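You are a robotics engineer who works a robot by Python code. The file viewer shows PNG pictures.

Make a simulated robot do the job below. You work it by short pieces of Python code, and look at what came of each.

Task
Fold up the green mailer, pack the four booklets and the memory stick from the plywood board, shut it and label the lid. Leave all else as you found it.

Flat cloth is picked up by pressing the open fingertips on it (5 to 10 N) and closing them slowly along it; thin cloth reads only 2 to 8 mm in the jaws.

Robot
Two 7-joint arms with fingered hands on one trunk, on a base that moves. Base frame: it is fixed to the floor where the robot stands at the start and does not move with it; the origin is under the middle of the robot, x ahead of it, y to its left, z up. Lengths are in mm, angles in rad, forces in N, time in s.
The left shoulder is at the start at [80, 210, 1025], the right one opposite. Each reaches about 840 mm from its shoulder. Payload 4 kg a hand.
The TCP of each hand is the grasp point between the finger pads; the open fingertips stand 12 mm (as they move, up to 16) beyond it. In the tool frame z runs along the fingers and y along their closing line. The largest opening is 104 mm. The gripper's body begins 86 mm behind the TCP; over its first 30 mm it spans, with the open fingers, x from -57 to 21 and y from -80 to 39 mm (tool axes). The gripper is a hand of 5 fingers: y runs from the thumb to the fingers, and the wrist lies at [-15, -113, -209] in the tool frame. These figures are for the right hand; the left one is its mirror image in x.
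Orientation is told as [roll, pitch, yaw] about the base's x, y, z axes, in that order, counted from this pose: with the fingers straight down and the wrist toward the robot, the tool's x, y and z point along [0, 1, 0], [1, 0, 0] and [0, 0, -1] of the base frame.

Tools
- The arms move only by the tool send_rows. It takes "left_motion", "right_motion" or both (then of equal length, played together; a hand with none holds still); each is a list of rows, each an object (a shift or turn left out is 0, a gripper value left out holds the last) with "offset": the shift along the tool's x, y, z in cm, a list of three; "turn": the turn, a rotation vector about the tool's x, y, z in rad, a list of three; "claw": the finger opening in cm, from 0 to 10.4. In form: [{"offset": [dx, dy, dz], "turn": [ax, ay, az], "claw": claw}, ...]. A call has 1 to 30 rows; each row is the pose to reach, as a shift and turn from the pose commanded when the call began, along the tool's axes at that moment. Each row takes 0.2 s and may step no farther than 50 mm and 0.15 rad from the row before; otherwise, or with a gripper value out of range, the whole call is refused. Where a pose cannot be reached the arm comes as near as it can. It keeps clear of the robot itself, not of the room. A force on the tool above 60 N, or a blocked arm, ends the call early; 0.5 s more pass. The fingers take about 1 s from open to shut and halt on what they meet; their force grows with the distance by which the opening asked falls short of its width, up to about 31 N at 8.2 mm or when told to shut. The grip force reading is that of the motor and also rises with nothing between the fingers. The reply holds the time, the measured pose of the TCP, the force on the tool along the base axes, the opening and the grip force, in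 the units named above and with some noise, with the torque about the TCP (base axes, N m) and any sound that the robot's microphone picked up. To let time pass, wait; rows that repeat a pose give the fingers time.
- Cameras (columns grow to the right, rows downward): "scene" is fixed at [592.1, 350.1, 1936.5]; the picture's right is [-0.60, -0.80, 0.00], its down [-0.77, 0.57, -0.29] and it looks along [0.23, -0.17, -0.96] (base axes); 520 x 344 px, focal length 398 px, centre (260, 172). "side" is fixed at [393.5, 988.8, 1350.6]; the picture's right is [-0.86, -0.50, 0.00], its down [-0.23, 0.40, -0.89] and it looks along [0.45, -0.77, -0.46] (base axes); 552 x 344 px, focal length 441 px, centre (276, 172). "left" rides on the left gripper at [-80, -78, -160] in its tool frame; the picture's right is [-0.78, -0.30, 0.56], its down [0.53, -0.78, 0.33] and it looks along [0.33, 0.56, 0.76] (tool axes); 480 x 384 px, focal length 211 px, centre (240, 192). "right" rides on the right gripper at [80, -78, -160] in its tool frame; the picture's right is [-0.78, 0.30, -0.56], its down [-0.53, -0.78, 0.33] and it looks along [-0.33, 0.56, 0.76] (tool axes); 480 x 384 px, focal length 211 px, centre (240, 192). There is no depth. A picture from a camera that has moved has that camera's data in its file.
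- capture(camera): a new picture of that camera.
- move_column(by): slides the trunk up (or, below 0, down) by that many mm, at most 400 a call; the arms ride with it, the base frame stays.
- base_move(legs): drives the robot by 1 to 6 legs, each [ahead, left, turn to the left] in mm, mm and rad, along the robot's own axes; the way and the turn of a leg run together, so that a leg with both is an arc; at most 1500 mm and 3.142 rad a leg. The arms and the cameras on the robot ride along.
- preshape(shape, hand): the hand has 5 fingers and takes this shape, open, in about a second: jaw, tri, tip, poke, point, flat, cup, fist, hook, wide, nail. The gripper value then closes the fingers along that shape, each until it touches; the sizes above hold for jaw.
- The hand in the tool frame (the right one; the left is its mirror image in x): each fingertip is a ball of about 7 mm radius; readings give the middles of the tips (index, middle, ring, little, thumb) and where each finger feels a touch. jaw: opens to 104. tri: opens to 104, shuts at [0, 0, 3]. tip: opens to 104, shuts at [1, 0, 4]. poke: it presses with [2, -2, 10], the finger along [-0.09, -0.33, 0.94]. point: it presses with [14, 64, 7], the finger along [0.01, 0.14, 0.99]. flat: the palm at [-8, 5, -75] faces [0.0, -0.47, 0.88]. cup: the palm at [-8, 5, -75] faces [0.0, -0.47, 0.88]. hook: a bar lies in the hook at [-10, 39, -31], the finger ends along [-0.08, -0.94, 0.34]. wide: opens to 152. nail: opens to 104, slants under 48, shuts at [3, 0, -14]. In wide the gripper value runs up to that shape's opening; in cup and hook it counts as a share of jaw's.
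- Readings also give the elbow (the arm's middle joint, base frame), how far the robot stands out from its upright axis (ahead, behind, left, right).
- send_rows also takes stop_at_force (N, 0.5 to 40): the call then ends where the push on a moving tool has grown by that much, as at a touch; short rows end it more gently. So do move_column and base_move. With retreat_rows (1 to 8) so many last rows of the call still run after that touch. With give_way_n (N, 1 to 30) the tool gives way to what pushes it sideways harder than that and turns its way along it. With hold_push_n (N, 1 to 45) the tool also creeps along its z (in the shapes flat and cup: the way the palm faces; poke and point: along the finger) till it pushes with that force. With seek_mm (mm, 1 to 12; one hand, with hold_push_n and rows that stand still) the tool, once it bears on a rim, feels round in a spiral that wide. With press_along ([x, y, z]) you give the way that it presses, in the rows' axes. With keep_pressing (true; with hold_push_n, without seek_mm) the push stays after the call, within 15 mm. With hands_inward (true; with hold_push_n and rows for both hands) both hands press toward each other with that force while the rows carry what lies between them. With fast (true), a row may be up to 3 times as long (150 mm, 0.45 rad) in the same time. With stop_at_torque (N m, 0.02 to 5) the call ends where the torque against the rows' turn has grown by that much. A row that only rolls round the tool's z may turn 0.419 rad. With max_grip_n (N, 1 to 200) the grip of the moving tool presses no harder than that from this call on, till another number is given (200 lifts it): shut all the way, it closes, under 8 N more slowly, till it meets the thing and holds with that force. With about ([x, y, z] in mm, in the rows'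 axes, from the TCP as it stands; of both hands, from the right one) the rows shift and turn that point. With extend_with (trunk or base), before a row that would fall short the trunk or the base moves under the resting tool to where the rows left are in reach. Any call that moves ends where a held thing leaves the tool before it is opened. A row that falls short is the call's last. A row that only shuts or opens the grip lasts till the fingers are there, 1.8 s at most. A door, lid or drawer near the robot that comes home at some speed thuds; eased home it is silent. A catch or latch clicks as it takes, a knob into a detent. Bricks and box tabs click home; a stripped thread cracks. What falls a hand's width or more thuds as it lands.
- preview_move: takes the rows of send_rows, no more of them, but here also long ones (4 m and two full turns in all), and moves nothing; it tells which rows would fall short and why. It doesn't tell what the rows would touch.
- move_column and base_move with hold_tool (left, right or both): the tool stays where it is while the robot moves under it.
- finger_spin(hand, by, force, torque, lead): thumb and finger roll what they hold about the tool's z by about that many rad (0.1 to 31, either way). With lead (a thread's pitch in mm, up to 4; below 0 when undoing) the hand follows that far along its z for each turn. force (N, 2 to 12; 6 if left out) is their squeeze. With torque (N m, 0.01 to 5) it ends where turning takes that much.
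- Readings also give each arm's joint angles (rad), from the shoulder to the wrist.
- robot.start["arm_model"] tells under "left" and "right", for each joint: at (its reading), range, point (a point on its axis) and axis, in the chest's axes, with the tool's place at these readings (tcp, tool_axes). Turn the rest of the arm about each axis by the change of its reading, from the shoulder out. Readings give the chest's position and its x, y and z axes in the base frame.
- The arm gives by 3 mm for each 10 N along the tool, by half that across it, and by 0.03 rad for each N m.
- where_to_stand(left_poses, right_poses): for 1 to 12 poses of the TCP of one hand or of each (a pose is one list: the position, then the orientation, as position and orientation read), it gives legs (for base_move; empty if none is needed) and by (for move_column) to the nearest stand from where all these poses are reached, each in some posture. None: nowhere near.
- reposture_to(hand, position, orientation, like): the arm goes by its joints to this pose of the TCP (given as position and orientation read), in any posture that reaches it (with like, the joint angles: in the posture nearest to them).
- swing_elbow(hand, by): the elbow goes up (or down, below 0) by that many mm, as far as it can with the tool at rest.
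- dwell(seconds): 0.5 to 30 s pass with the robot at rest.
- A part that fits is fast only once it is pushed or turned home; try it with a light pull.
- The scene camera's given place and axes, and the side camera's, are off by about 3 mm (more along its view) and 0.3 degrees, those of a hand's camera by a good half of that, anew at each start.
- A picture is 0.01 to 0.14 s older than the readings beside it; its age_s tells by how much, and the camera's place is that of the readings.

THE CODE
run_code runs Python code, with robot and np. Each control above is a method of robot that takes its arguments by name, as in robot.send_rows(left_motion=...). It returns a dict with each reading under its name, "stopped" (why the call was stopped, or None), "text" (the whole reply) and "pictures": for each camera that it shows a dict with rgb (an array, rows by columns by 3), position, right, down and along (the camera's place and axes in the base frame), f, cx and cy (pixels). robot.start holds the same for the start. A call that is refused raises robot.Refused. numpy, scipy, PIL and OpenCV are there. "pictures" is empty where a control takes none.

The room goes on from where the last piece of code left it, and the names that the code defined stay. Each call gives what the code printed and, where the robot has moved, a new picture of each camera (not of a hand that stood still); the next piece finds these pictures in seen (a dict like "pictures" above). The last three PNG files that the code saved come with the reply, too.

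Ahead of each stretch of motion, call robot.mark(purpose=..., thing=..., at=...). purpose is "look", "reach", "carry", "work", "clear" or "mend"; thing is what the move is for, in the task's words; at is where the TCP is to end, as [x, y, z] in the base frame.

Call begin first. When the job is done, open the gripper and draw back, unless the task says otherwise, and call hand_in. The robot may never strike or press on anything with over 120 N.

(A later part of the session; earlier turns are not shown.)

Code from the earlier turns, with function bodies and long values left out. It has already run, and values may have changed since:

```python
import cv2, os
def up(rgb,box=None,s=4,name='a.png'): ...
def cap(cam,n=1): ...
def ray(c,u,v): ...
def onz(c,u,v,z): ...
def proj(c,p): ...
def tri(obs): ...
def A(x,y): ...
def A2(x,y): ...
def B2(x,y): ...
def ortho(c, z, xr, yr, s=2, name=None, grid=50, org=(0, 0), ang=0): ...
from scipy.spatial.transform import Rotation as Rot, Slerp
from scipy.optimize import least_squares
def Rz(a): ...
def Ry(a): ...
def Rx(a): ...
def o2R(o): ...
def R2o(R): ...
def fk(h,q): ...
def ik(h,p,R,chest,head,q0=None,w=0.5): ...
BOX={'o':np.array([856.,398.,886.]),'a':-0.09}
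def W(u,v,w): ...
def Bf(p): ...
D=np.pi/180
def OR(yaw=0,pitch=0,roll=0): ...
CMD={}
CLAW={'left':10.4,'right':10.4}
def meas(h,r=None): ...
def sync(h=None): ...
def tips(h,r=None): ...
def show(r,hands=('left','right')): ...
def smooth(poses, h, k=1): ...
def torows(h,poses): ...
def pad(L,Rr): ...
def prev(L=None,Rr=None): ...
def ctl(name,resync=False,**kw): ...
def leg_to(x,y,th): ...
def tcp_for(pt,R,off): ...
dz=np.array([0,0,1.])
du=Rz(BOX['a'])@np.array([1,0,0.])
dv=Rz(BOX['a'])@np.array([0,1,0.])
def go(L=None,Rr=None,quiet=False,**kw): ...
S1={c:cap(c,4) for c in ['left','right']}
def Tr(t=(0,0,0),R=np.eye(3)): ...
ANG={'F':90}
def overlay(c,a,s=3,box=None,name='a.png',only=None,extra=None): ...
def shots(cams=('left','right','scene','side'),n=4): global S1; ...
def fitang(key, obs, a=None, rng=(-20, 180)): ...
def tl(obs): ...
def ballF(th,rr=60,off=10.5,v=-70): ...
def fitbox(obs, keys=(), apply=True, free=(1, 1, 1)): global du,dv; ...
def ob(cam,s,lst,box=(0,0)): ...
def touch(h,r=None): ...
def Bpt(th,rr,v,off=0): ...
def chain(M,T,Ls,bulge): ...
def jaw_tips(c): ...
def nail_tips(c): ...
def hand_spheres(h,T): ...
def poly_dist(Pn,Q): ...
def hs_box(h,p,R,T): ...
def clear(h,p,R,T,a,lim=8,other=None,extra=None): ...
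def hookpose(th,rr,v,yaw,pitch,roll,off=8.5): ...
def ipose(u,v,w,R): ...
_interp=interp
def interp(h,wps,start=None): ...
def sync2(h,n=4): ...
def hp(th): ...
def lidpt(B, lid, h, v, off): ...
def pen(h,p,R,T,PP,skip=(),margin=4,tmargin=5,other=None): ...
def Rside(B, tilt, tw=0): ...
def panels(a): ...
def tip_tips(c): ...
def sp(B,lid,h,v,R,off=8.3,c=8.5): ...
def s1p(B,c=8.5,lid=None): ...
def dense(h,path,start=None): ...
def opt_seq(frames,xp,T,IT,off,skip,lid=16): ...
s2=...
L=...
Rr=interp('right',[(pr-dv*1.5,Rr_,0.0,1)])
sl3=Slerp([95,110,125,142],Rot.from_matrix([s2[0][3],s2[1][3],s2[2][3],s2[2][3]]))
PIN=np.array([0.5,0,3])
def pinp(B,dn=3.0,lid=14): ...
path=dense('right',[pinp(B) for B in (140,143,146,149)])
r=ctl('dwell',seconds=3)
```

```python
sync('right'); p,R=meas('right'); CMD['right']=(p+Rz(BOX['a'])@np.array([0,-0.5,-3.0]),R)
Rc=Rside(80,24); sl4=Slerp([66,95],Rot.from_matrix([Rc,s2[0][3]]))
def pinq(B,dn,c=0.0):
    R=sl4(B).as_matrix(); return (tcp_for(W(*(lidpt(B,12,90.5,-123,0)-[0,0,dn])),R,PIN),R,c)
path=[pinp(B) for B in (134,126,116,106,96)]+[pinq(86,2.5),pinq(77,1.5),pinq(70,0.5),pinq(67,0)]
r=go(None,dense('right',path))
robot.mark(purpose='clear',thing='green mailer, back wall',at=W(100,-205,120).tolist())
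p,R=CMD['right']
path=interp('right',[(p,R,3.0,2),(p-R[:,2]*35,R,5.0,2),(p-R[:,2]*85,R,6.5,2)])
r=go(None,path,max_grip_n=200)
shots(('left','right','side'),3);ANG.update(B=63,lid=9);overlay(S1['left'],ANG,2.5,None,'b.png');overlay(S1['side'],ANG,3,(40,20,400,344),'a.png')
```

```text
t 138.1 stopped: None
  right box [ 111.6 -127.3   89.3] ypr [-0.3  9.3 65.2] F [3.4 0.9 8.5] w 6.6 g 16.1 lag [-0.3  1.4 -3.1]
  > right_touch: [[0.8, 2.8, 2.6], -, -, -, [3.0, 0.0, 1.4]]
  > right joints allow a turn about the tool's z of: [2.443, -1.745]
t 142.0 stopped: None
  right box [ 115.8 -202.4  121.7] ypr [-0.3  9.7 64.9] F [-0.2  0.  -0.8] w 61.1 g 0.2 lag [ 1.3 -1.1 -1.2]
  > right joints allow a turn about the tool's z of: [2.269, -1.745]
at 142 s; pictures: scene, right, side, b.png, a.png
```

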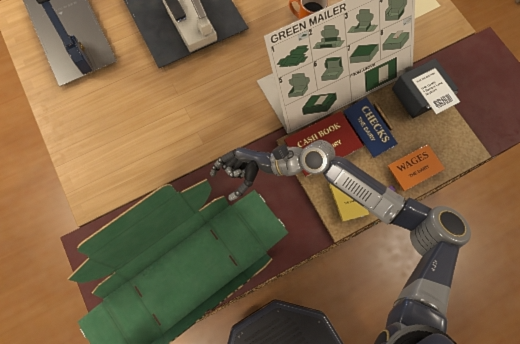

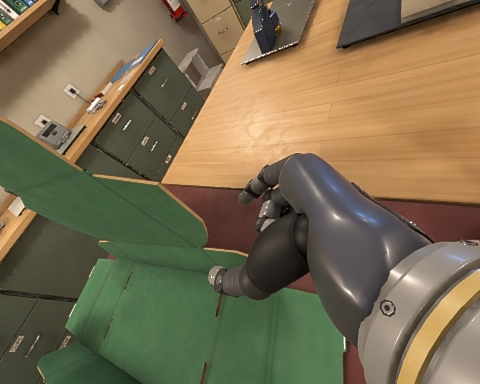

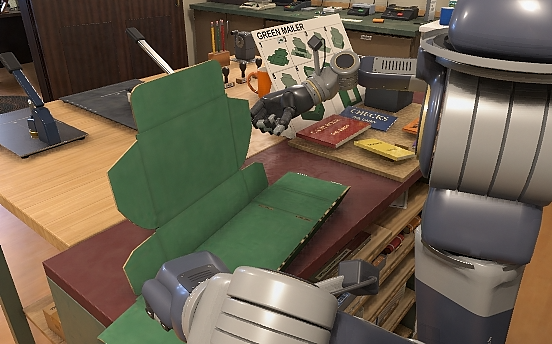

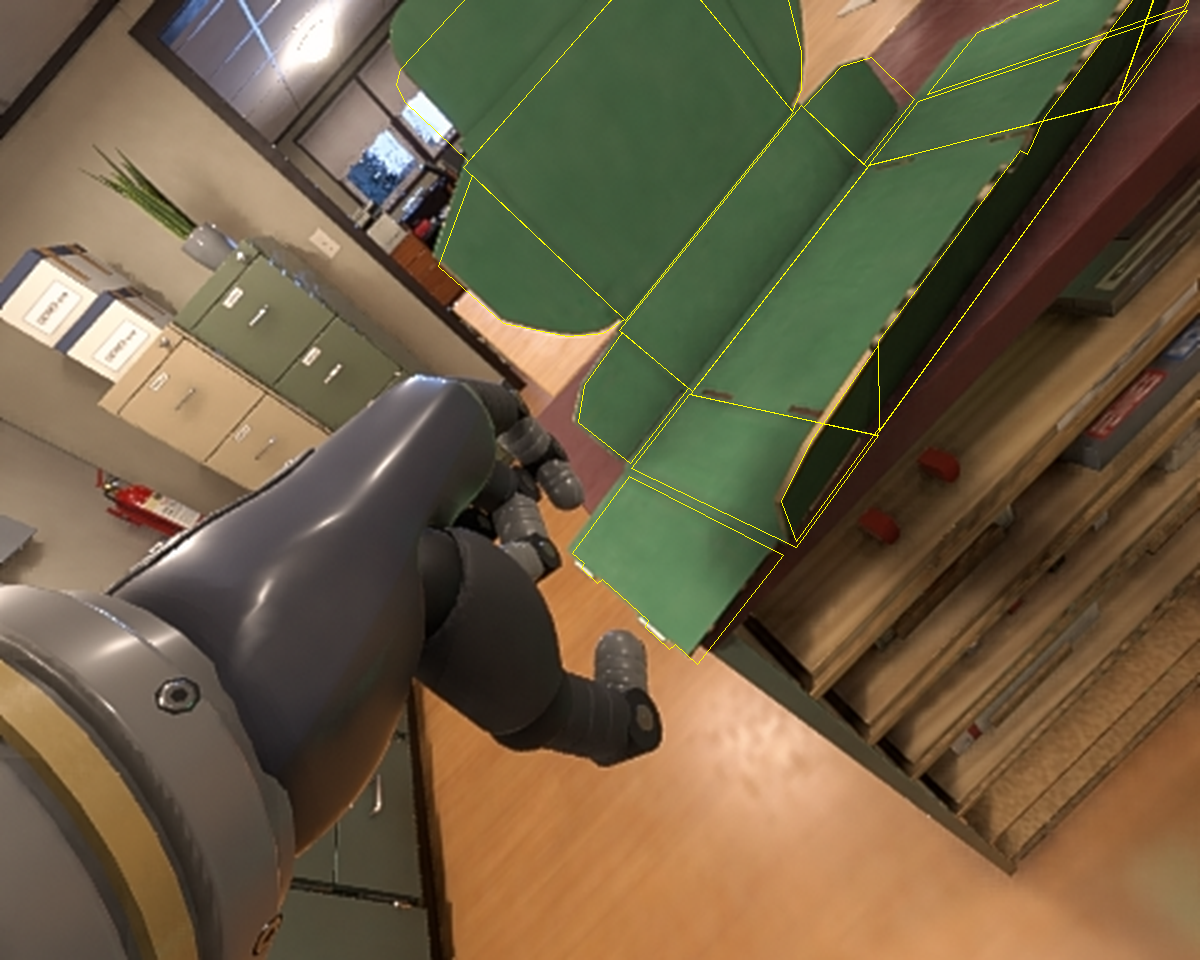

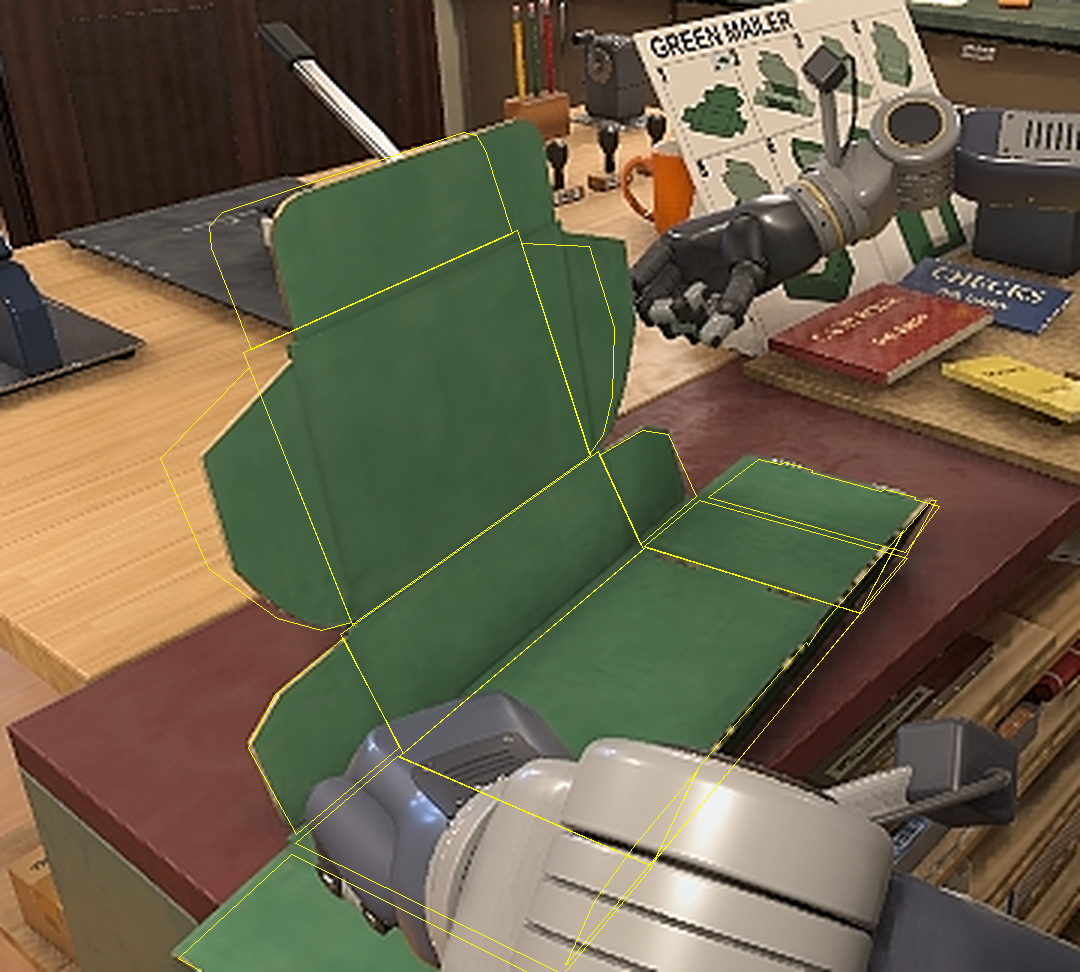

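```python
obs=ob('side',3,[(203,457,('fL',4)),(627,240,('fR',4)),(247,745,('eBL',2)),(172,957,('IL',11-1))],(40,20))+ob('left',2.5,[(573,418,('eBL',2)),(567,548,('IL',10)),(692,657,('IL',1)),(779,501,('eFL',2)),(963,37,('IR',10)),(433,250,('fL',4))])
fitbox(obs,('B','lid','F')); print(BOX)
def earpt(wall,s,e,h,d,off,a=None):
    # point on the outer side of an ear: wall 'F'/'B', s=+1 left, -1 right
    a=a or ANG; t=a[wall]*D; sg=-1 if wall=='F' else 1
    eh=np.array([sg*np.cos(t),0,np.sin(t)]); ni=np.array([-sg*np.sin(t),0,np.cos(t)]); ev=np.array([0,s,0.])
    dd=ev*np.cos(e*D)+ni*np.sin(e*D); nn=-ev*np.sin(e*D)+ni*np.cos(e*D)
    return np.array([sg*79,s*120,1.2])+eh*h+dd*d-nn*off
RH=('right',tcp_for(W(0,-52,1.5),OR(68,-1),[0,0,9]),OR(68,-1),tip_tips(10.4))
print(clear(*RH,dict(ANG,B=90,F=90),12))
def ear_try(h,wall,s,T,fi,skip,frames,other,a0):
    out=[]
    for e,hh,d,y,pt,ro in frames:
        a=dict(a0); a['e'+wall+('L' if s>0 else 'R')]=e; R=OR(y,pt,ro); tipv=T[fi]*([-1,1,1] if h=='left' else 1)
        # push the tip out until the finger just touches the ear
        key='e'+wall+('L' if s>0 else 'R')
        for off in np.arange(8,45,1.0):
            p=tcp_for(W(*earpt(wall,s,e,hh,d,off,a)),R,tipv); names,Pb,rr=hs_box(h,p,R,T)
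            m=np.isin(names,skip)
            if (poly_dist(Pb[m],panels(a)[key])-rr[m]).min()>-0.5: break
        out.append((p,R)); print(e,'off',off,Bf(p+R@tipv),clear(h,p,R,T,a,6,other))
    return out
TN5=nail_tips(5.0)
print('front left')
fl=ear_try('left','F',1,TN5,4,('th3','th2'),[(0,48,52,-25,-22,0),(30,48,52,-35,-22,0),(60,48,52,-50,-22,0),(90,48,52,-62,-24,0),(115,48,52,-70,-26,0),(135,48,52,-75,-28,0)],RH,ANG)
```

```text
shift [8.1 0.  0.5] {'B': np.float64(71.7), 'lid': np.float64(13.8), 'F': np.float64(65.6)} res [ 0.4 -0.2 -0.6 -0.1  0.3 -0.1 -1.3 -0.9  1.2  1.2  0.8  1.1 -0.3 -0.
  0.1 -0.2  0.4  0.6  1.2  0.6]
{'o': array([742.3, 471.1, 881. ]), 'a': np.float64(0.013677271984769966)}
{'th3/base': -3, 'idx3/base': -1, 'th3/table': -1, 'idx3/table': 1, 'th3/SR': 8, 'palm/lid': 11}
front left
0 off 9.0 [-107.   172.    41.2] {'th3/eFL': 0}
30 off 9.0 [-82.3 169.5  52.4] {'th3/eFL': 0}
60 off 9.0 [-61.9 153.8  61.7] {'th3/eFL': 0}
90 off 9.0 [-51.5 129.   66.4] {'th3/eFL': 0}
115 off 9.0 [-52.4 106.2  66. ] {'th3/eFL': 0}
135 off 9.0 [-59.5  89.6  62.7] {'th3/eFL': 0, 'th2/eFL': 5}
at 142 s; pictures: none, as the robot has not moved
```

```python
ANG.update(B=69,lid=14,F=68); BOX['o']=W(-2,0,0)
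TN0=nail_tips(0.3); allf=('th3','th2','th1','idx3','idx2','idx1')
print('closed')
bl=ear_try('left','B',1,TN0,0,allf,[(0,40,55,-90,-40,0),(30,40,55,-85,-36,0),(60,40,55,-78,-32,0),(90,40,55,-68,-28,0),(115,40,55,-58,-24,0),(133,40,55,-50,-22,0)],RH,dict(ANG,eFL=70,B=76))
print('index rod')
TN8=nail_tips(8.0)
bl2=ear_try('left','B',1,TN8,0,('idx3','idx2'),[(0,46,55,-30,10,-30),(30,46,55,-30,10,-25),(60,46,55,-30,10,-15),(90,46,55,-35,5,-5),(115,46,55,-45,0,0),(133,46,55,-55,0,0)],RH,dict(ANG,eFL=70,B=76))
```

```text
closed
0 off 19.0 [107.1 175.   35.4] {'idx2/eBL': 0, 'idx1/eBL': 2}
30 off 23.0 [ 81.3 179.1  41.8] {'idx2/eBL': 0, 'idx1/eBL': 1, 'idx3/eBL': 6}
60 off 25.0 [ 54.6 169.2  48.5] {'idx2/eBL': 0, 'idx1/eBL': 2, 'idx3/eBL': 4}
90 off 25.0 [ 35.3 145.   53.3] {'idx2/eBL': 0, 'idx3/eBL': 3, 'idx1/eBL': 4}
115 off 25.0 [ 30.1 119.4  54.6] {'idx2/eBL': 0, 'idx3/eBL': 2, 'idx1/eBL': 5}
133 off 24.0 [ 33.8 100.   53.7] {'idx2/eBL': 0, 'th1/eFL': 1, 'idx3/eBL': 2, 'th2/eFL': 4}
index rod
0 off 8.0 [ 97.9 175.   43.9] {'idx3/eBL': 0}
30 off 8.0 [ 70.2 171.6  50.8] {'idx3/eBL': 0}
60 off 8.0 [ 47.8 154.4  56.4] {'idx3/eBL': 0, 'idx2/eBL': 0}
90 off 15.0 [ 36.8 135.   59.1] {'idx2/eBL': 0, 'idx3/eBL': 1}
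115 off 16.0 [ 35.2 111.3  59.5] {'idx3/eBL': 0, 'idx2/eBL': 0}
133 off 15.0 [41.2 93.5 58. ] {'idx2/eBL': 0, 'idx3/eBL': 1}
at 142 s; pictures: none, as the robot has not moved
```

```python
p,R=meas('right'); back=Rz(-0.1)@np.array([-1,0,0.])
print([clear('right',p+back*s,R,tip_tips(6.5),ANG,12) for s in range(0,120,15)])
robot.mark(purpose='reach',thing='green mailer, hold the base',at=RH[1].tolist())
r=ctl('base_move',True,legs=[[-110,0,0]])
SH={'right':np.array(r['chest position'])+Rz(-0.1)@np.array([77,-211,0.]),'left':np.array(r['chest position'])+Rz(-0.1)@np.array([77,209,0.])}
print(r['robot x, y, heading'],SH)
```

```text
[{}, {}, {}, {}, {}, {}, {}, {}]
t 143.8 stopped: None
  left box [-214.9  277.6  104.4] ypr [-30.7 -18.9   0.4] F [-0.3 -0.6  0. ] w 49.9 g 0.1 lag [0. 0. 0.]
  right box [  -4.5 -190.2  120.7] ypr [-0.7  9.7 64.9] F [0.3 0.3 0.4] w 60.5 g 0.1 lag [0. 0. 0.]
[195.6, 447.0, -0.1] {'right': array([ 249.7,  231.1, 1226.4]), 'left': array([ 291.6,  649. , 1226.4])}
at 144 s; pictures: scene, right, left, side
```

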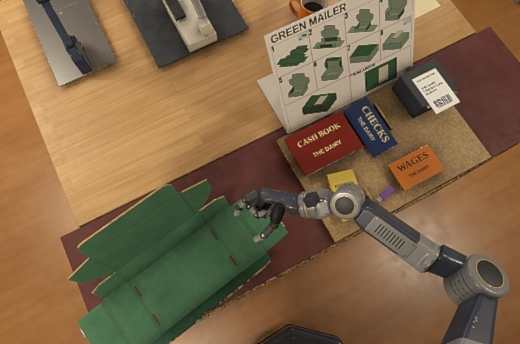

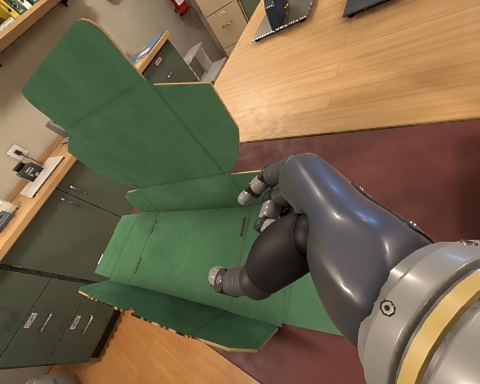

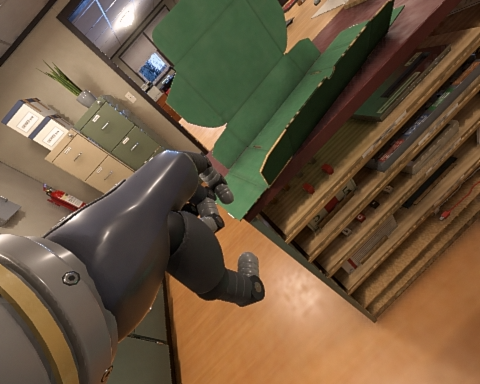

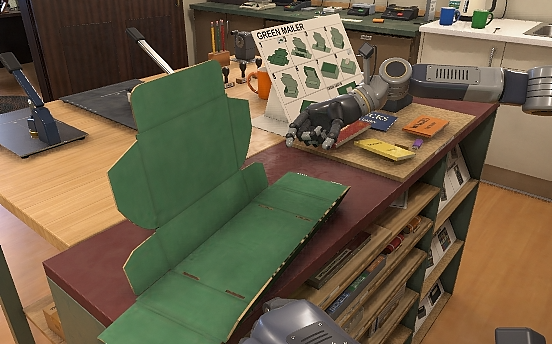

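```python
from scipy import ndimage
def gsd(c,s=3):
    im=cv2.resize(c['rgb'],None,fx=s,fy=s,interpolation=cv2.INTER_CUBIC).astype(float)
    g=(im[...,1]-np.maximum(im[...,0],im[...,2]))/(im[...,1]+8)
    m=ndimage.binary_opening(g>0.13,iterations=2)
    return (ndimage.distance_transform_edt(~m)-ndimage.distance_transform_edt(m))/s
CB={'scene':np.zeros(3),'side':np.zeros(3),'left':np.zeros(3),'right':np.zeros(3)}
def camb(c,b):
    c=dict(c); c['position']=np.array(c['position'])+b; return c
def autofit(cams,keys,calib=(),pose=True,iters=3,verbose=True,gate=(8,5,3)):
    global du,dv
    SD={k:gsd(S1[k]) for k in cams}
    for it in range(iters):
        P_=panels(ANG); samp={}
        for k in cams:
            c=camb(S1[k],CB[k]); Hh,Ww=c['rgb'].shape[:2]; M=np.zeros((Hh*3,Ww*3),np.uint8); ok={}
            for n,Q in P_.items():
                Pw=BOX['o']+Q@Rz(BOX['a']).T; ok[n]=((Pw-c['position'])@c['along']).min()>10
                if ok[n]: cv2.fillPoly(M,[np.round(proj(c,Pw)*3-.5).astype(np.int32)],1)
            M=cv2.morphologyEx(M,cv2.MORPH_CLOSE,np.ones((13,13),np.uint8)); din=ndimage.distance_transform_edt(M)/3; L_=[]
            for n,Q in P_.items():
                if not ok[n]: continue
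                for i in range(len(Q)):
                    j=(i+1)%len(Q); ln=np.linalg.norm(Q[j]-Q[i])
                    for t in (np.arange(int(ln/8))+.5)/max(1,int(ln/8)):
                        u,v=proj(c,W(*(Q[i]*(1-t)+Q[j]*t)))
                        if 3<u<Ww-3 and 3<v<Hh-3 and din[int(v*3),int(u*3)]<0.8 and abs(SD[k][int(v*3),int(u*3)])<gate[min(it,2)]: L_.append((n,i,j,t))
            samp[k]=L_
        o0,a0=BOX['o'].copy(),BOX['a']
        def res(x):
            a=dict(ANG); a.update({kk:ANG.get(kk,0)+x[3+i] for i,kk in enumerate(keys)}); PP=panels(a); out=[]
            xp=x[:3]*pose
            for k in cams:
                if not samp[k]: continue
                b=CB[k]+(x[3+len(keys)+3*calib.index(k):][:3] if k in calib else 0)
                q=np.array([PP[n][i]*(1-t)+PP[n][j]*t for n,i,j,t in samp[k]])
                uv=proj(camb(S1[k],b),o0+Rz(a0)@np.array([xp[0],xp[1],0])+q@Rz(a0+xp[2]*D).T)
                out.append(ndimage.map_coordinates(SD[k],[uv[:,1]*3-.5,uv[:,0]*3-.5],order=1,mode='nearest'))
            return np.r_[np.concatenate(out),0.03*x[:3+len(keys)],0.15*x[3+len(keys):]]
        s=least_squares(res,np.zeros(3+len(keys)+3*len(calib)),loss='cauchy',f_scale=1.0,diff_step=None,x_scale=1.0,jac=lambda x:np.array([(res(x+e*0.3)-res(x-e*0.3))/0.6 for e in np.eye(len(x))]).T,max_nfev=15)
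        x=s.x; xp=x[:3]*pose; BOX['o']=o0+Rz(a0)@np.array([xp[0],xp[1],0]); BOX['a']=a0+xp[2]*D
        for i,kk in enumerate(keys): ANG[kk]=float(ANG.get(kk,0)+x[3+i])
        for i,k in enumerate(calib): CB[k]=CB[k]+x[3+len(keys)+3*i:][:3]
    du=Rz(BOX['a'])@np.array([1,0,0.]); dv=Rz(BOX['a'])@np.array([0,1,0.])
    if verbose: print(BOX['o'],round(BOX['a'],4),{k:round(ANG[k],1) for k in keys},{k:len(v) for k,v in samp.items()},'med',np.median(abs(s.fun)).round(2),{k:CB[k] for k in calib})
shots(('left','right','scene','side'),4)
autofit(('left','right','scene','side'),('F','B','lid','fR','fL','T','eFL','eFR','eBL','eBR'),('scene','side'))
def ov(cam,s=2.5,box=None,name='a.png',**k): overlay(camb(S1[cam],CB[cam]),ANG,s,box,name,**k)
ov('right',2.5,None,'a.png');ov('side',3,(40,20,400,344),'b.png');ov('scene',4,(40,120,340,344),'c.png')
```

```text
[745.3 471.3 881. ] 0.0148 {'F': 66.8, 'B': 70.4, 'lid': 14.9, 'fR': 3.0, 'fL': 1.3, 'T': -3.9, 'eFL': -1.1, 'eFR': 0.1, 'eBL': 2.7, 'eBR': 1.5} {'left': 203, 'right': 190, 'scene': 164, 'side': 222} med 0.67 {'scene': array([ 6.2, -5.3,  3. ]), 'side': array([-1.2,  4.3,  2.3])}
at 144 s; pictures: a.png, b.png, c.png
```

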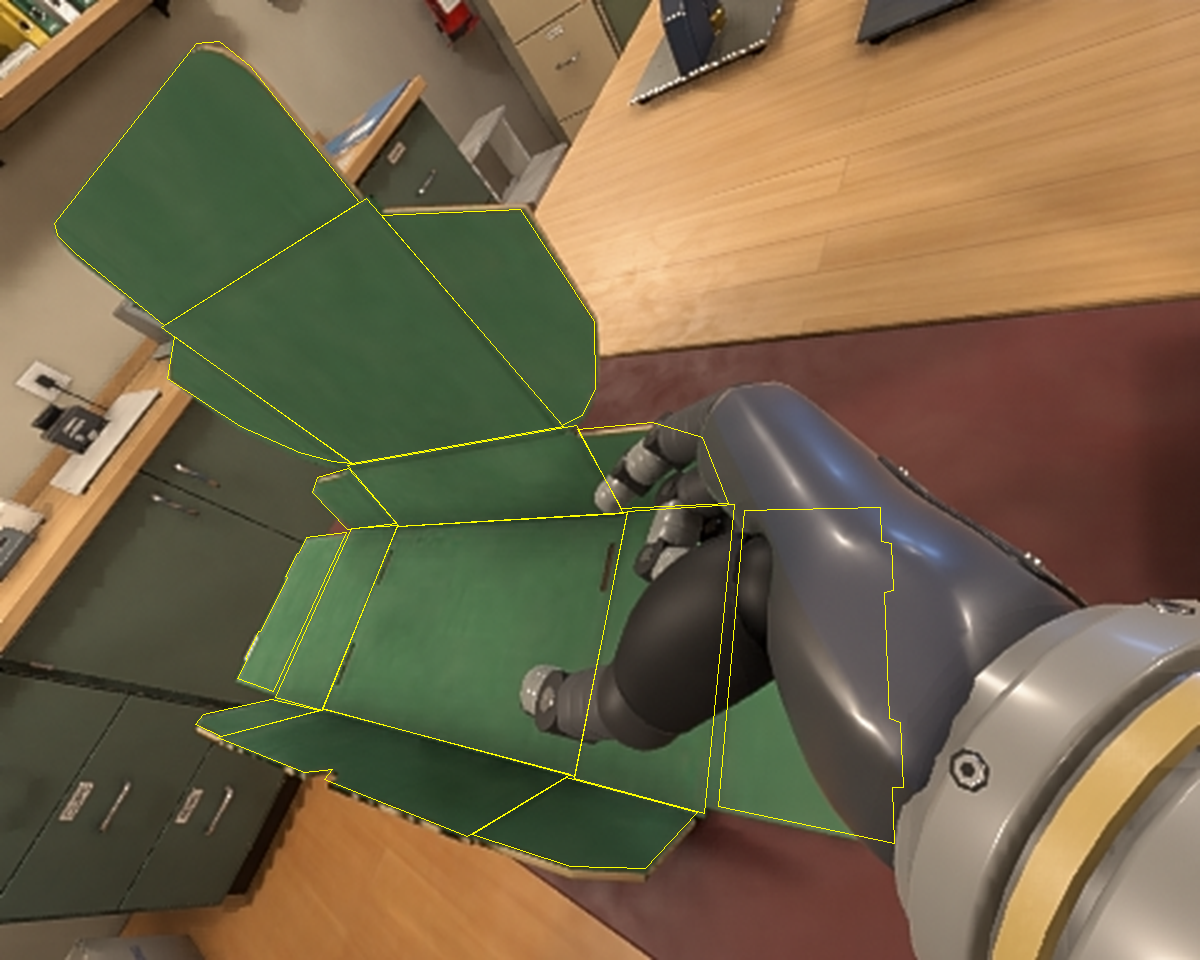

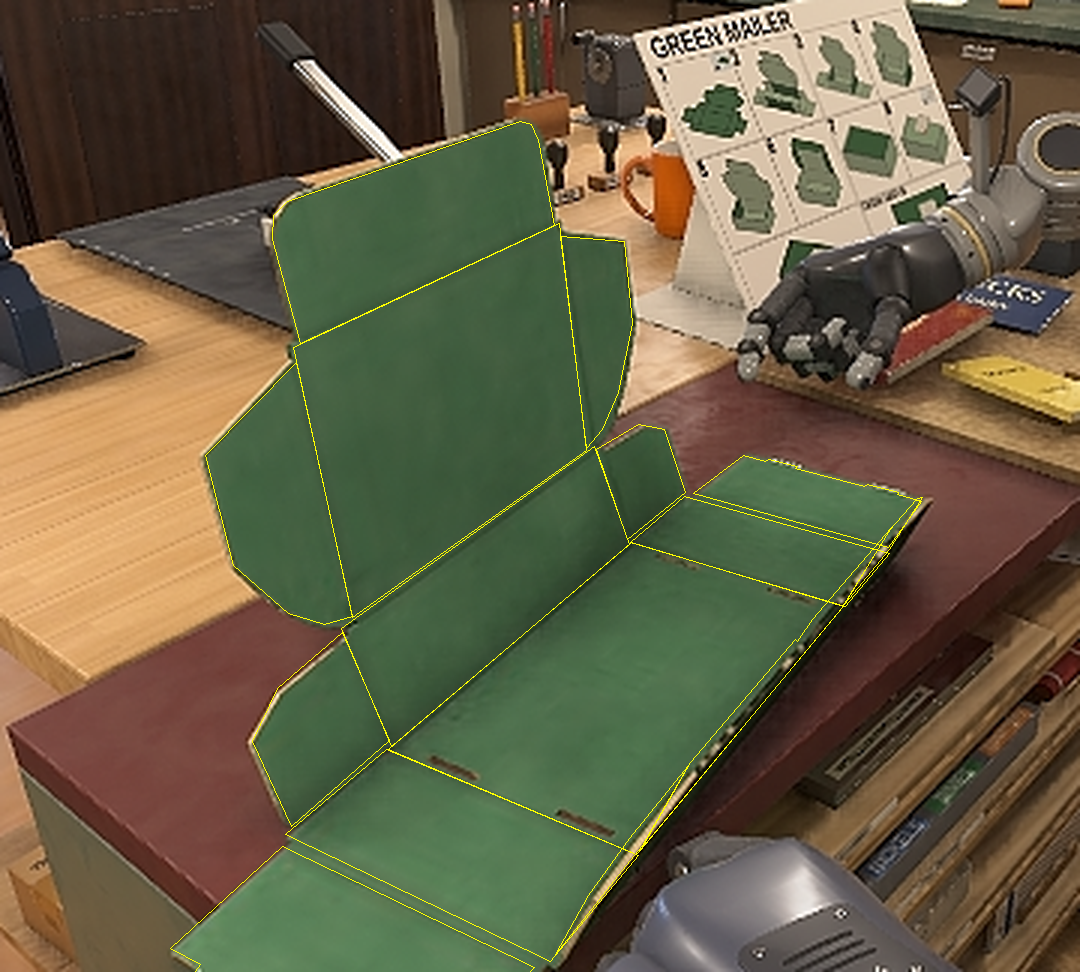

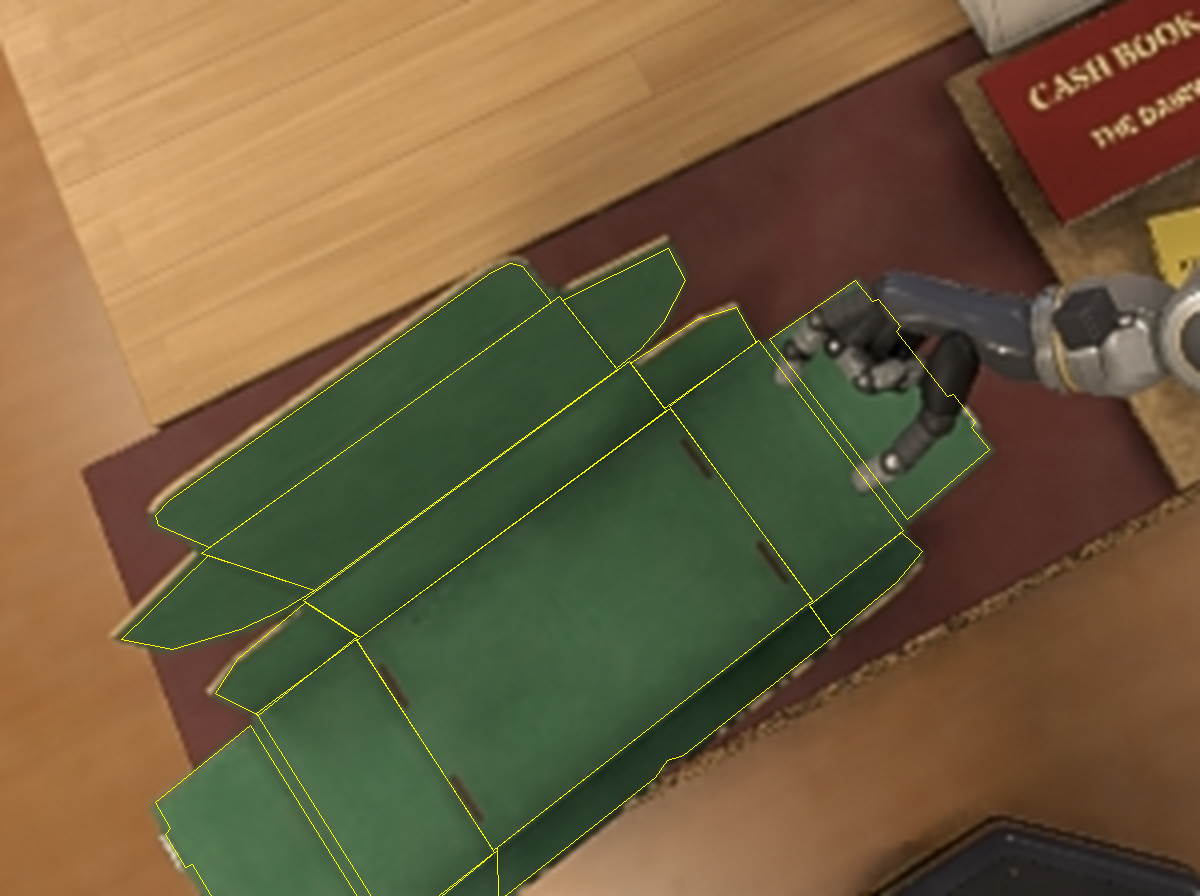

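```python
ANG.update(fR=0,fL=0,T=0,eFL=0,eFR=0,eBL=0,eBR=0,B=69,lid=14); BOX['o']=W(-1,0,0)
Rh=OR(68,-0.7); RH=('right',W(-2,-52,11),Rh,tip_tips(10.4))
def ear_path(h,wall,s,T,fi,skip,frames,es,a0,c,extra=0):
    fr=np.array(frames,float); out=[]; key='e'+wall+('L' if s>0 else 'R'); tipv=T[fi]*([-1,1,1] if h=='left' else 1)
    for e in es:
        hh,d,y,pt,ro=[np.interp(e,fr[:,0],fr[:,i]) for i in range(1,6)]; a=dict(a0); a[key]=e; R=OR(y,pt,ro)
        for off in np.arange(8,45,0.5):
            p=tcp_for(W(*earpt(wall,s,e,hh,d,off,a)),R,tipv); names,Pb,rr=hs_box(h,p,R,T); m=np.isin(names,skip)
            if (poly_dist(Pb[m],panels(a)[key])-rr[m]).min()>-0.3: break
        out.append((p,R,c))
    return out
frF=[(0,46,52,-25,-22,0),(30,46,52,-35,-22,0),(60,46,52,-50,-22,0),(90,46,52,-62,-24,0),(115,46,52,-70,-26,0),(135,46,52,-75,-28,0)]
fl=ear_path('left','F',1,TN5,4,('th3','th2'),frF,[0,12,26,41,56,71,86,101,116,128,136],ANG,5.0)
st=fl[0][0]-du*14-dz*3
L=smooth(interp('left',[(st-du*25+dv*20+dz*12,fl[0][1],5.0,7),(st,fl[0][1],5.0,4)]),'left')
Rr=smooth(interp('right',[(W(-8,-120,105),OR(40,0,30),10.4,6),(W(-2,-58,50),Rh,10.4,5),(W(-2,-52,20),Rh,10.4,2)]),'right')
for q,R,c in Rr: print(Bf(q),clear('right',q,R,tip_tips(c),ANG,10))
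for q,R,c in L[-4:]: print(Bf(q),clear('left',q,R,TN5,ANG,10))
prev(L,Rr)
```

```text
[  -8.7 -180.3  118.5] {}
[  -8.5 -170.3  116.2] {}
[  -8.4 -160.2  114. ] {}
[  -8.3 -150.2  111.7] {}
[  -8.2 -140.1  109.5] {}
[  -8.1 -130.1  107.2] {}
[  -7.7 -119.4  102.8] {}
[  -6.8 -107.6   94. ] {}
[ -5.6 -95.2  83. ] {}
[ -4.4 -82.8  72. ] {}
[ -3.2 -70.4  61. ] {}
[ -2.3 -60.3  49. ] {}
[ -2. -55.  35.] {}
[ -2. -52.  20.] {'th3/base': 7, 'idx3/base': 8}
[-105.8  172.8   44.5] {'mid2/eFL': 9, 'mid3/eFL': 9}
[-99.5 167.8  41.5] {'mid2/eFL': 3, 'mid3/eFL': 3}
[-93.3 162.8  38.5] {'mid2/eFL': 2, 'mid3/eFL': 2, 'ring3/eFL': 10, 'ring2/eFL': 10}
[-87.  157.8  35.5] {'mid3/eFL': 4, 'mid2/eFL': 6, 'ring3/eFL': 8, 'ring2/eFL': 8}
every row is in reach
left fingertips at the last pose, as now bent (base frame): [[676.0, 617.0, 940.0], [638.0, 645.0, 958.0], [639.0, 662.0, 965.0], [641.0, 674.0, 970.0], [622.0, 641.0, 916.0]]
right fingertips at the last pose, as now bent (base frame): [[757.0, 455.0, 899.0], [750.0, 411.0, 949.0], [764.0, 402.0, 957.0], [773.0, 397.0, 964.0], [729.0, 381.0, 899.0]]
at 144 s; pictures: scene, side
```

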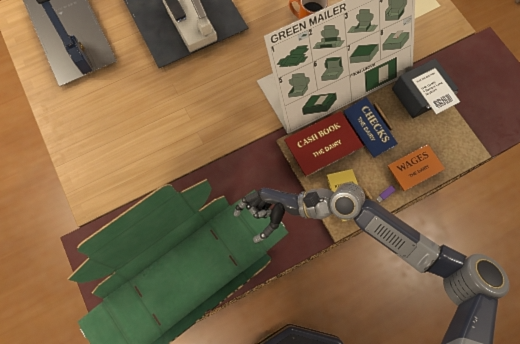

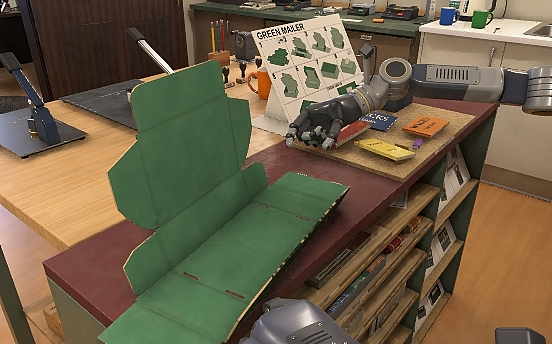

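```python
frF=[(0,50,52,-25,-26,0),(30,49,52,-35,-25,0),(60,48,52,-50,-24,0),(90,48,52,-62,-25,0),(115,48,52,-70,-26,0),(135,48,52,-75,-28,0)]
fl=ear_path('left','F',1,TN5,4,('th3','th2'),frF,[0,12,26,41,56,71,86,101,116,128,136],ANG,5.0)
st=fl[0][0]-du*10
L=smooth(interp('left',[(st-du*22+dv*12+dz*32,fl[0][1],5.0,9),(st,fl[0][1],5.0,5)]),'left')
def chk(h,path,tf,a=None,lim=6,other=None,sub=3):
    worst={}; p0,Ra=CMD[h]; c0=CLAW[h]
    for i,(p,R,c) in enumerate(path):
        for q,Rq,cq in _interp(h,[(p,R,c,sub)],(p0,Ra)):
            for k,v in clear(h,q,Rq,tf(c),a or ANG,lim,other).items():
                if v<worst.get(k,(99,))[0]: worst[k]=(v,i)
        p0,Ra=p,R
    return dict(sorted(worst.items(),key=lambda x:x[1]))
print(chk('left',L,nail_tips))
r=go(L,Rr)
r=go(None,interp('right',[(W(-2,-52,13),None,None,1),(None,None,None,4)]),hold_push_n=16,keep_pressing=True)
print(r['left_joint angles'],r['right_joint angles'],Bf(tips('left')[4]))
```

```text
{}
t 147.7 stopped: None
  left box [-85.7 156.8  43.6] ypr [-25.3 -25.7   0.1] F [ 0.4 -0.  -0.2] w 49.9 g 0.0 lag [1.1 1.  1.1]
  right box [ -0.9 -53.1  21.7] ypr [67.8 -1.  -0. ] F [-0.2  0.2 -0.1] w 103.7 g 0.2 lag [-1.1  1.1 -1.7]
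  > left joints allow a turn about the tool's z of: [4.887, -2.094]
  > right joints allow a turn about the tool's z of: [2.967, -1.047]
t 149.2 stopped: None
  right box [ -0.5 -51.8   9.7] ypr [67.7 -0.6 -0.2] F [-1.6  0.3 16.9] w 102.0 g 0.0 lag [-1.5 -0.1 -5.1]
  > left_mean force: [-0.06, 0.0, -0.11]
  > right_mean force: [-0.64, 0.6, 14.26]
  > right_still pressing with: 16
  > right_touch: [[0.0, 57.1, 6.9], -, -, -, [-0.2, -61.4, 5.4]]
  > right joints allow a turn about the tool's z of: [2.967, -1.047]
[1.299, -0.218, -0.749, 2.108, 0.705, -1.246, -0.925] [0.328, 1.243, -1.55, 1.121, 1.641, -0.885, -0.646] [-118.   171.1   41.8]
at 149 s; pictures: scene, right, left, side
```

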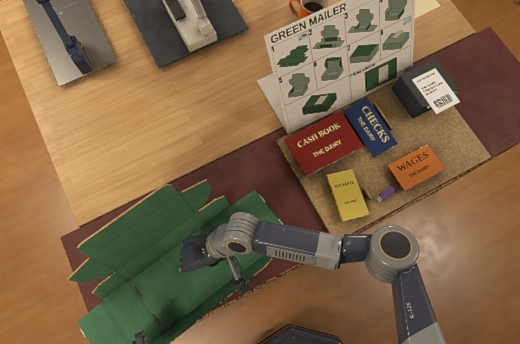

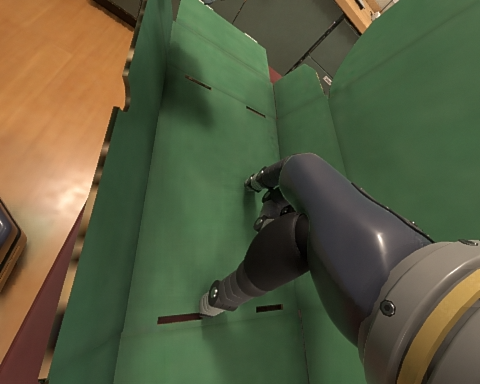

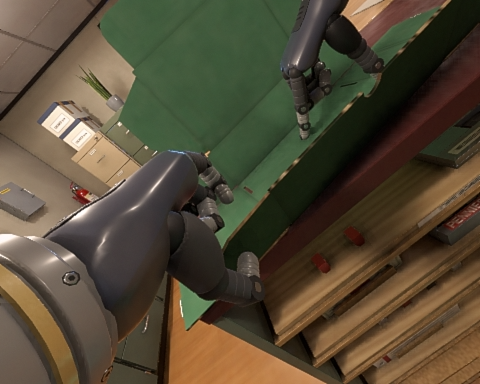

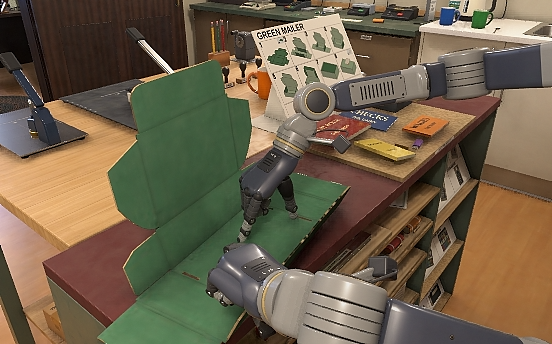

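```python
robot.mark(purpose='work',thing='green mailer, left front ear',at=fl[-1][0].tolist())
RH=('right',*meas('right'),tip_tips(10.4))
print([clear('left',p,R,TN5,dict(ANG,eFL=135),0,RH) for p,R,c in fl[-1:]])
path=dense('left',fl); prev(path)
r=go(path+[path[-1]]*2)
shots(('left','right','side'),3); ANG['eFL']=130
ov('right',4,(60,0,320,220),'a.png');ov('left',3,None,'b.png')
```

```text
[{'th3/eFL': -1}]
every row is in reach
left fingertips at the last pose, as now bent (base frame): [[699.0, 504.0, 971.0], [696.0, 553.0, 985.0], [709.0, 564.0, 991.0], [720.0, 570.0, 996.0], [684.0, 558.0, 941.0]]
t 153.0 stopped: None
  left box [-49.6  56.4  64.9] ypr [-75.1 -27.9   0. ] F [ 0.4  1.7 -0.2] w 49.8 g 0.0 lag [ 1.4 -1.4 -0.1]
  > left_mean force: [0.11, 0.66, 0.43]
  > left_touch: [-, -, -, -, [-6.4, -29.6, -5.5]]
  > right_mean force: [-1.39, -2.36, 15.34]
  > right_still pressing with: 16
  > right_touch: [[-0.3, 59.4, 7.4], -, -, -, [0.4, -64.3, 7.1]]
  > left joints allow a turn about the tool's z of: [2.443, -2.443]
at 154 s; pictures: scene, right, left, side, a.png, b.png
```

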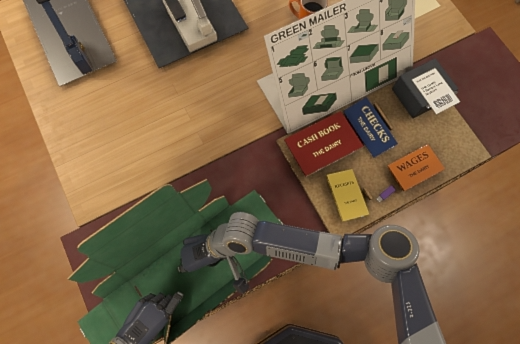

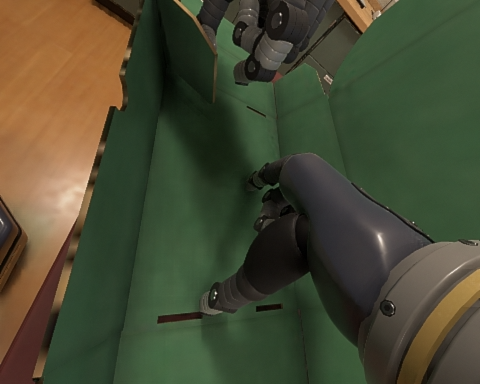

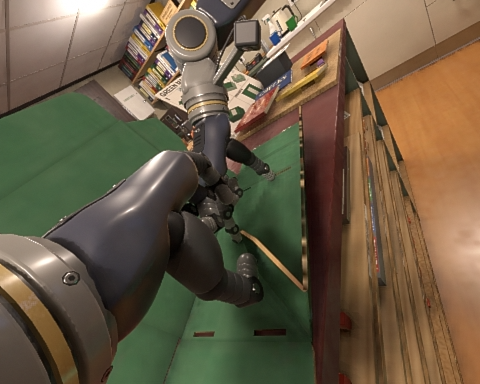

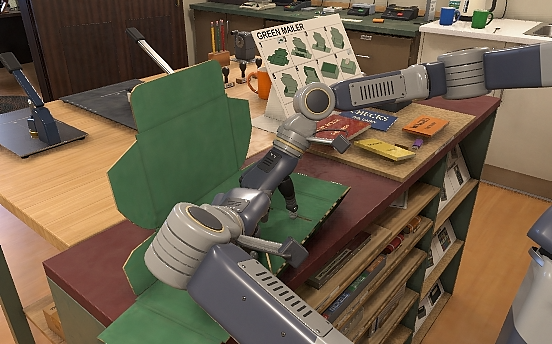

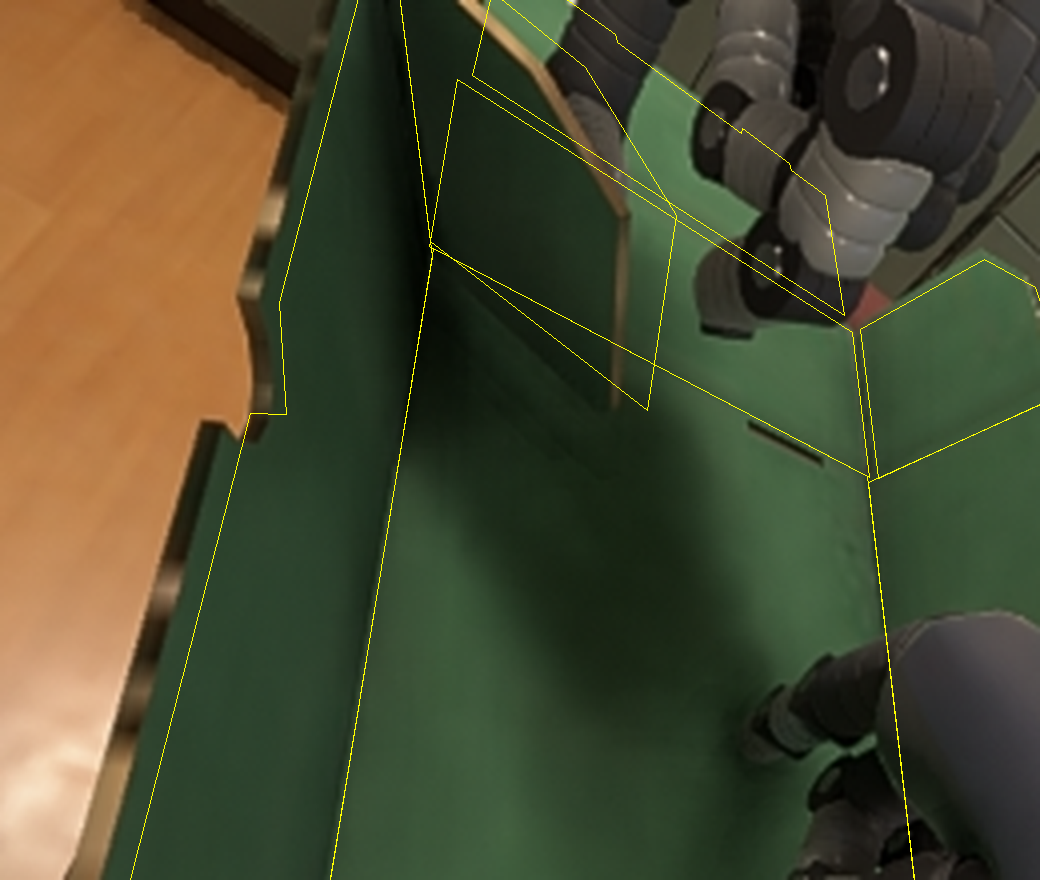

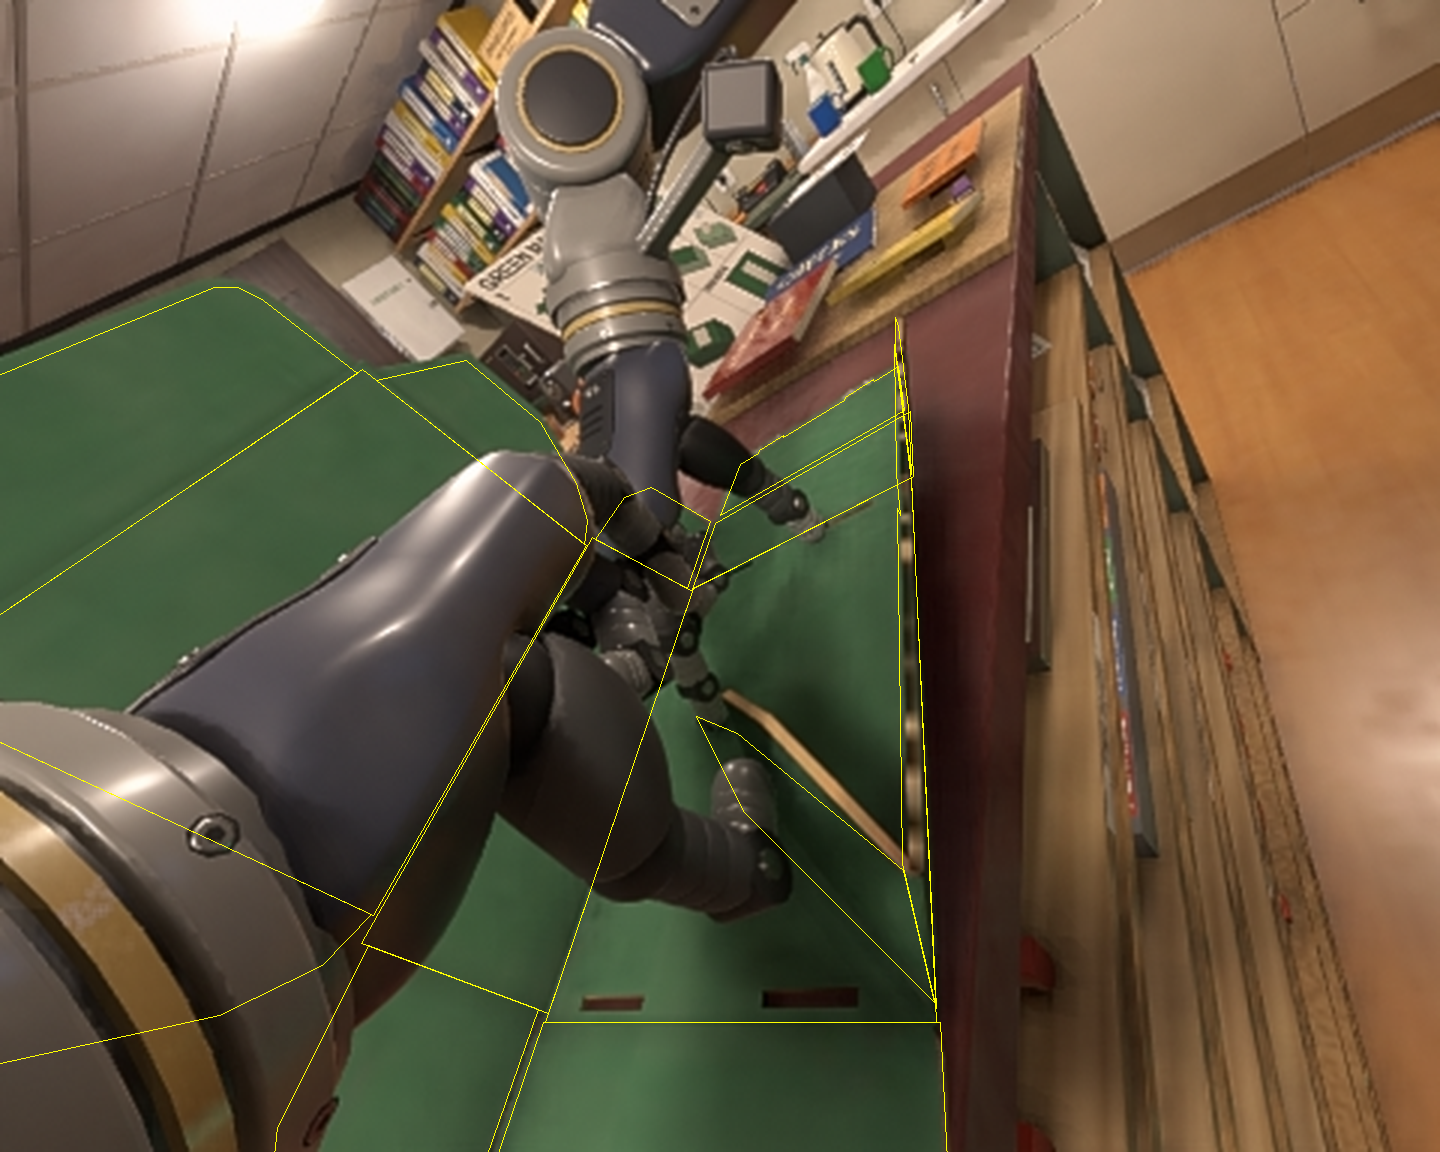

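```python
import inspect
names=[n for n,v in globals().items() if callable(v) and getattr(v,'__module__',None)==globals().get('__name__') ]
print(ANG, BOX, CB)
shots()
ov('scene',4,(120,20,380,220),'a.png')
ov('side',3.5,(60,60,400,344),'b.png')
up(S1['left']['rgb'],None,2.5,'c.png') if True else None
```

```text
{'F': 66.78805310755531, 'B': 69, 'fR': 0, 'lid': 14, 'fL': 0, 'T': 0, 'eFL': 130, 'eFR': 0, 'eBL': 0, 'eBR': 0} {'o': array([744.3, 471.3, 881. ]), 'a': np.float64(0.014799437093639761)} {'scene': array([ 6.2, -5.3,  3. ]), 'side': array([-1.2,  4.3,  2.3]), 'left': array([0., 0., 0.]), 'right': array([0., 0., 0.])}
at 156 s; pictures: a.png, b.png, c.png
```

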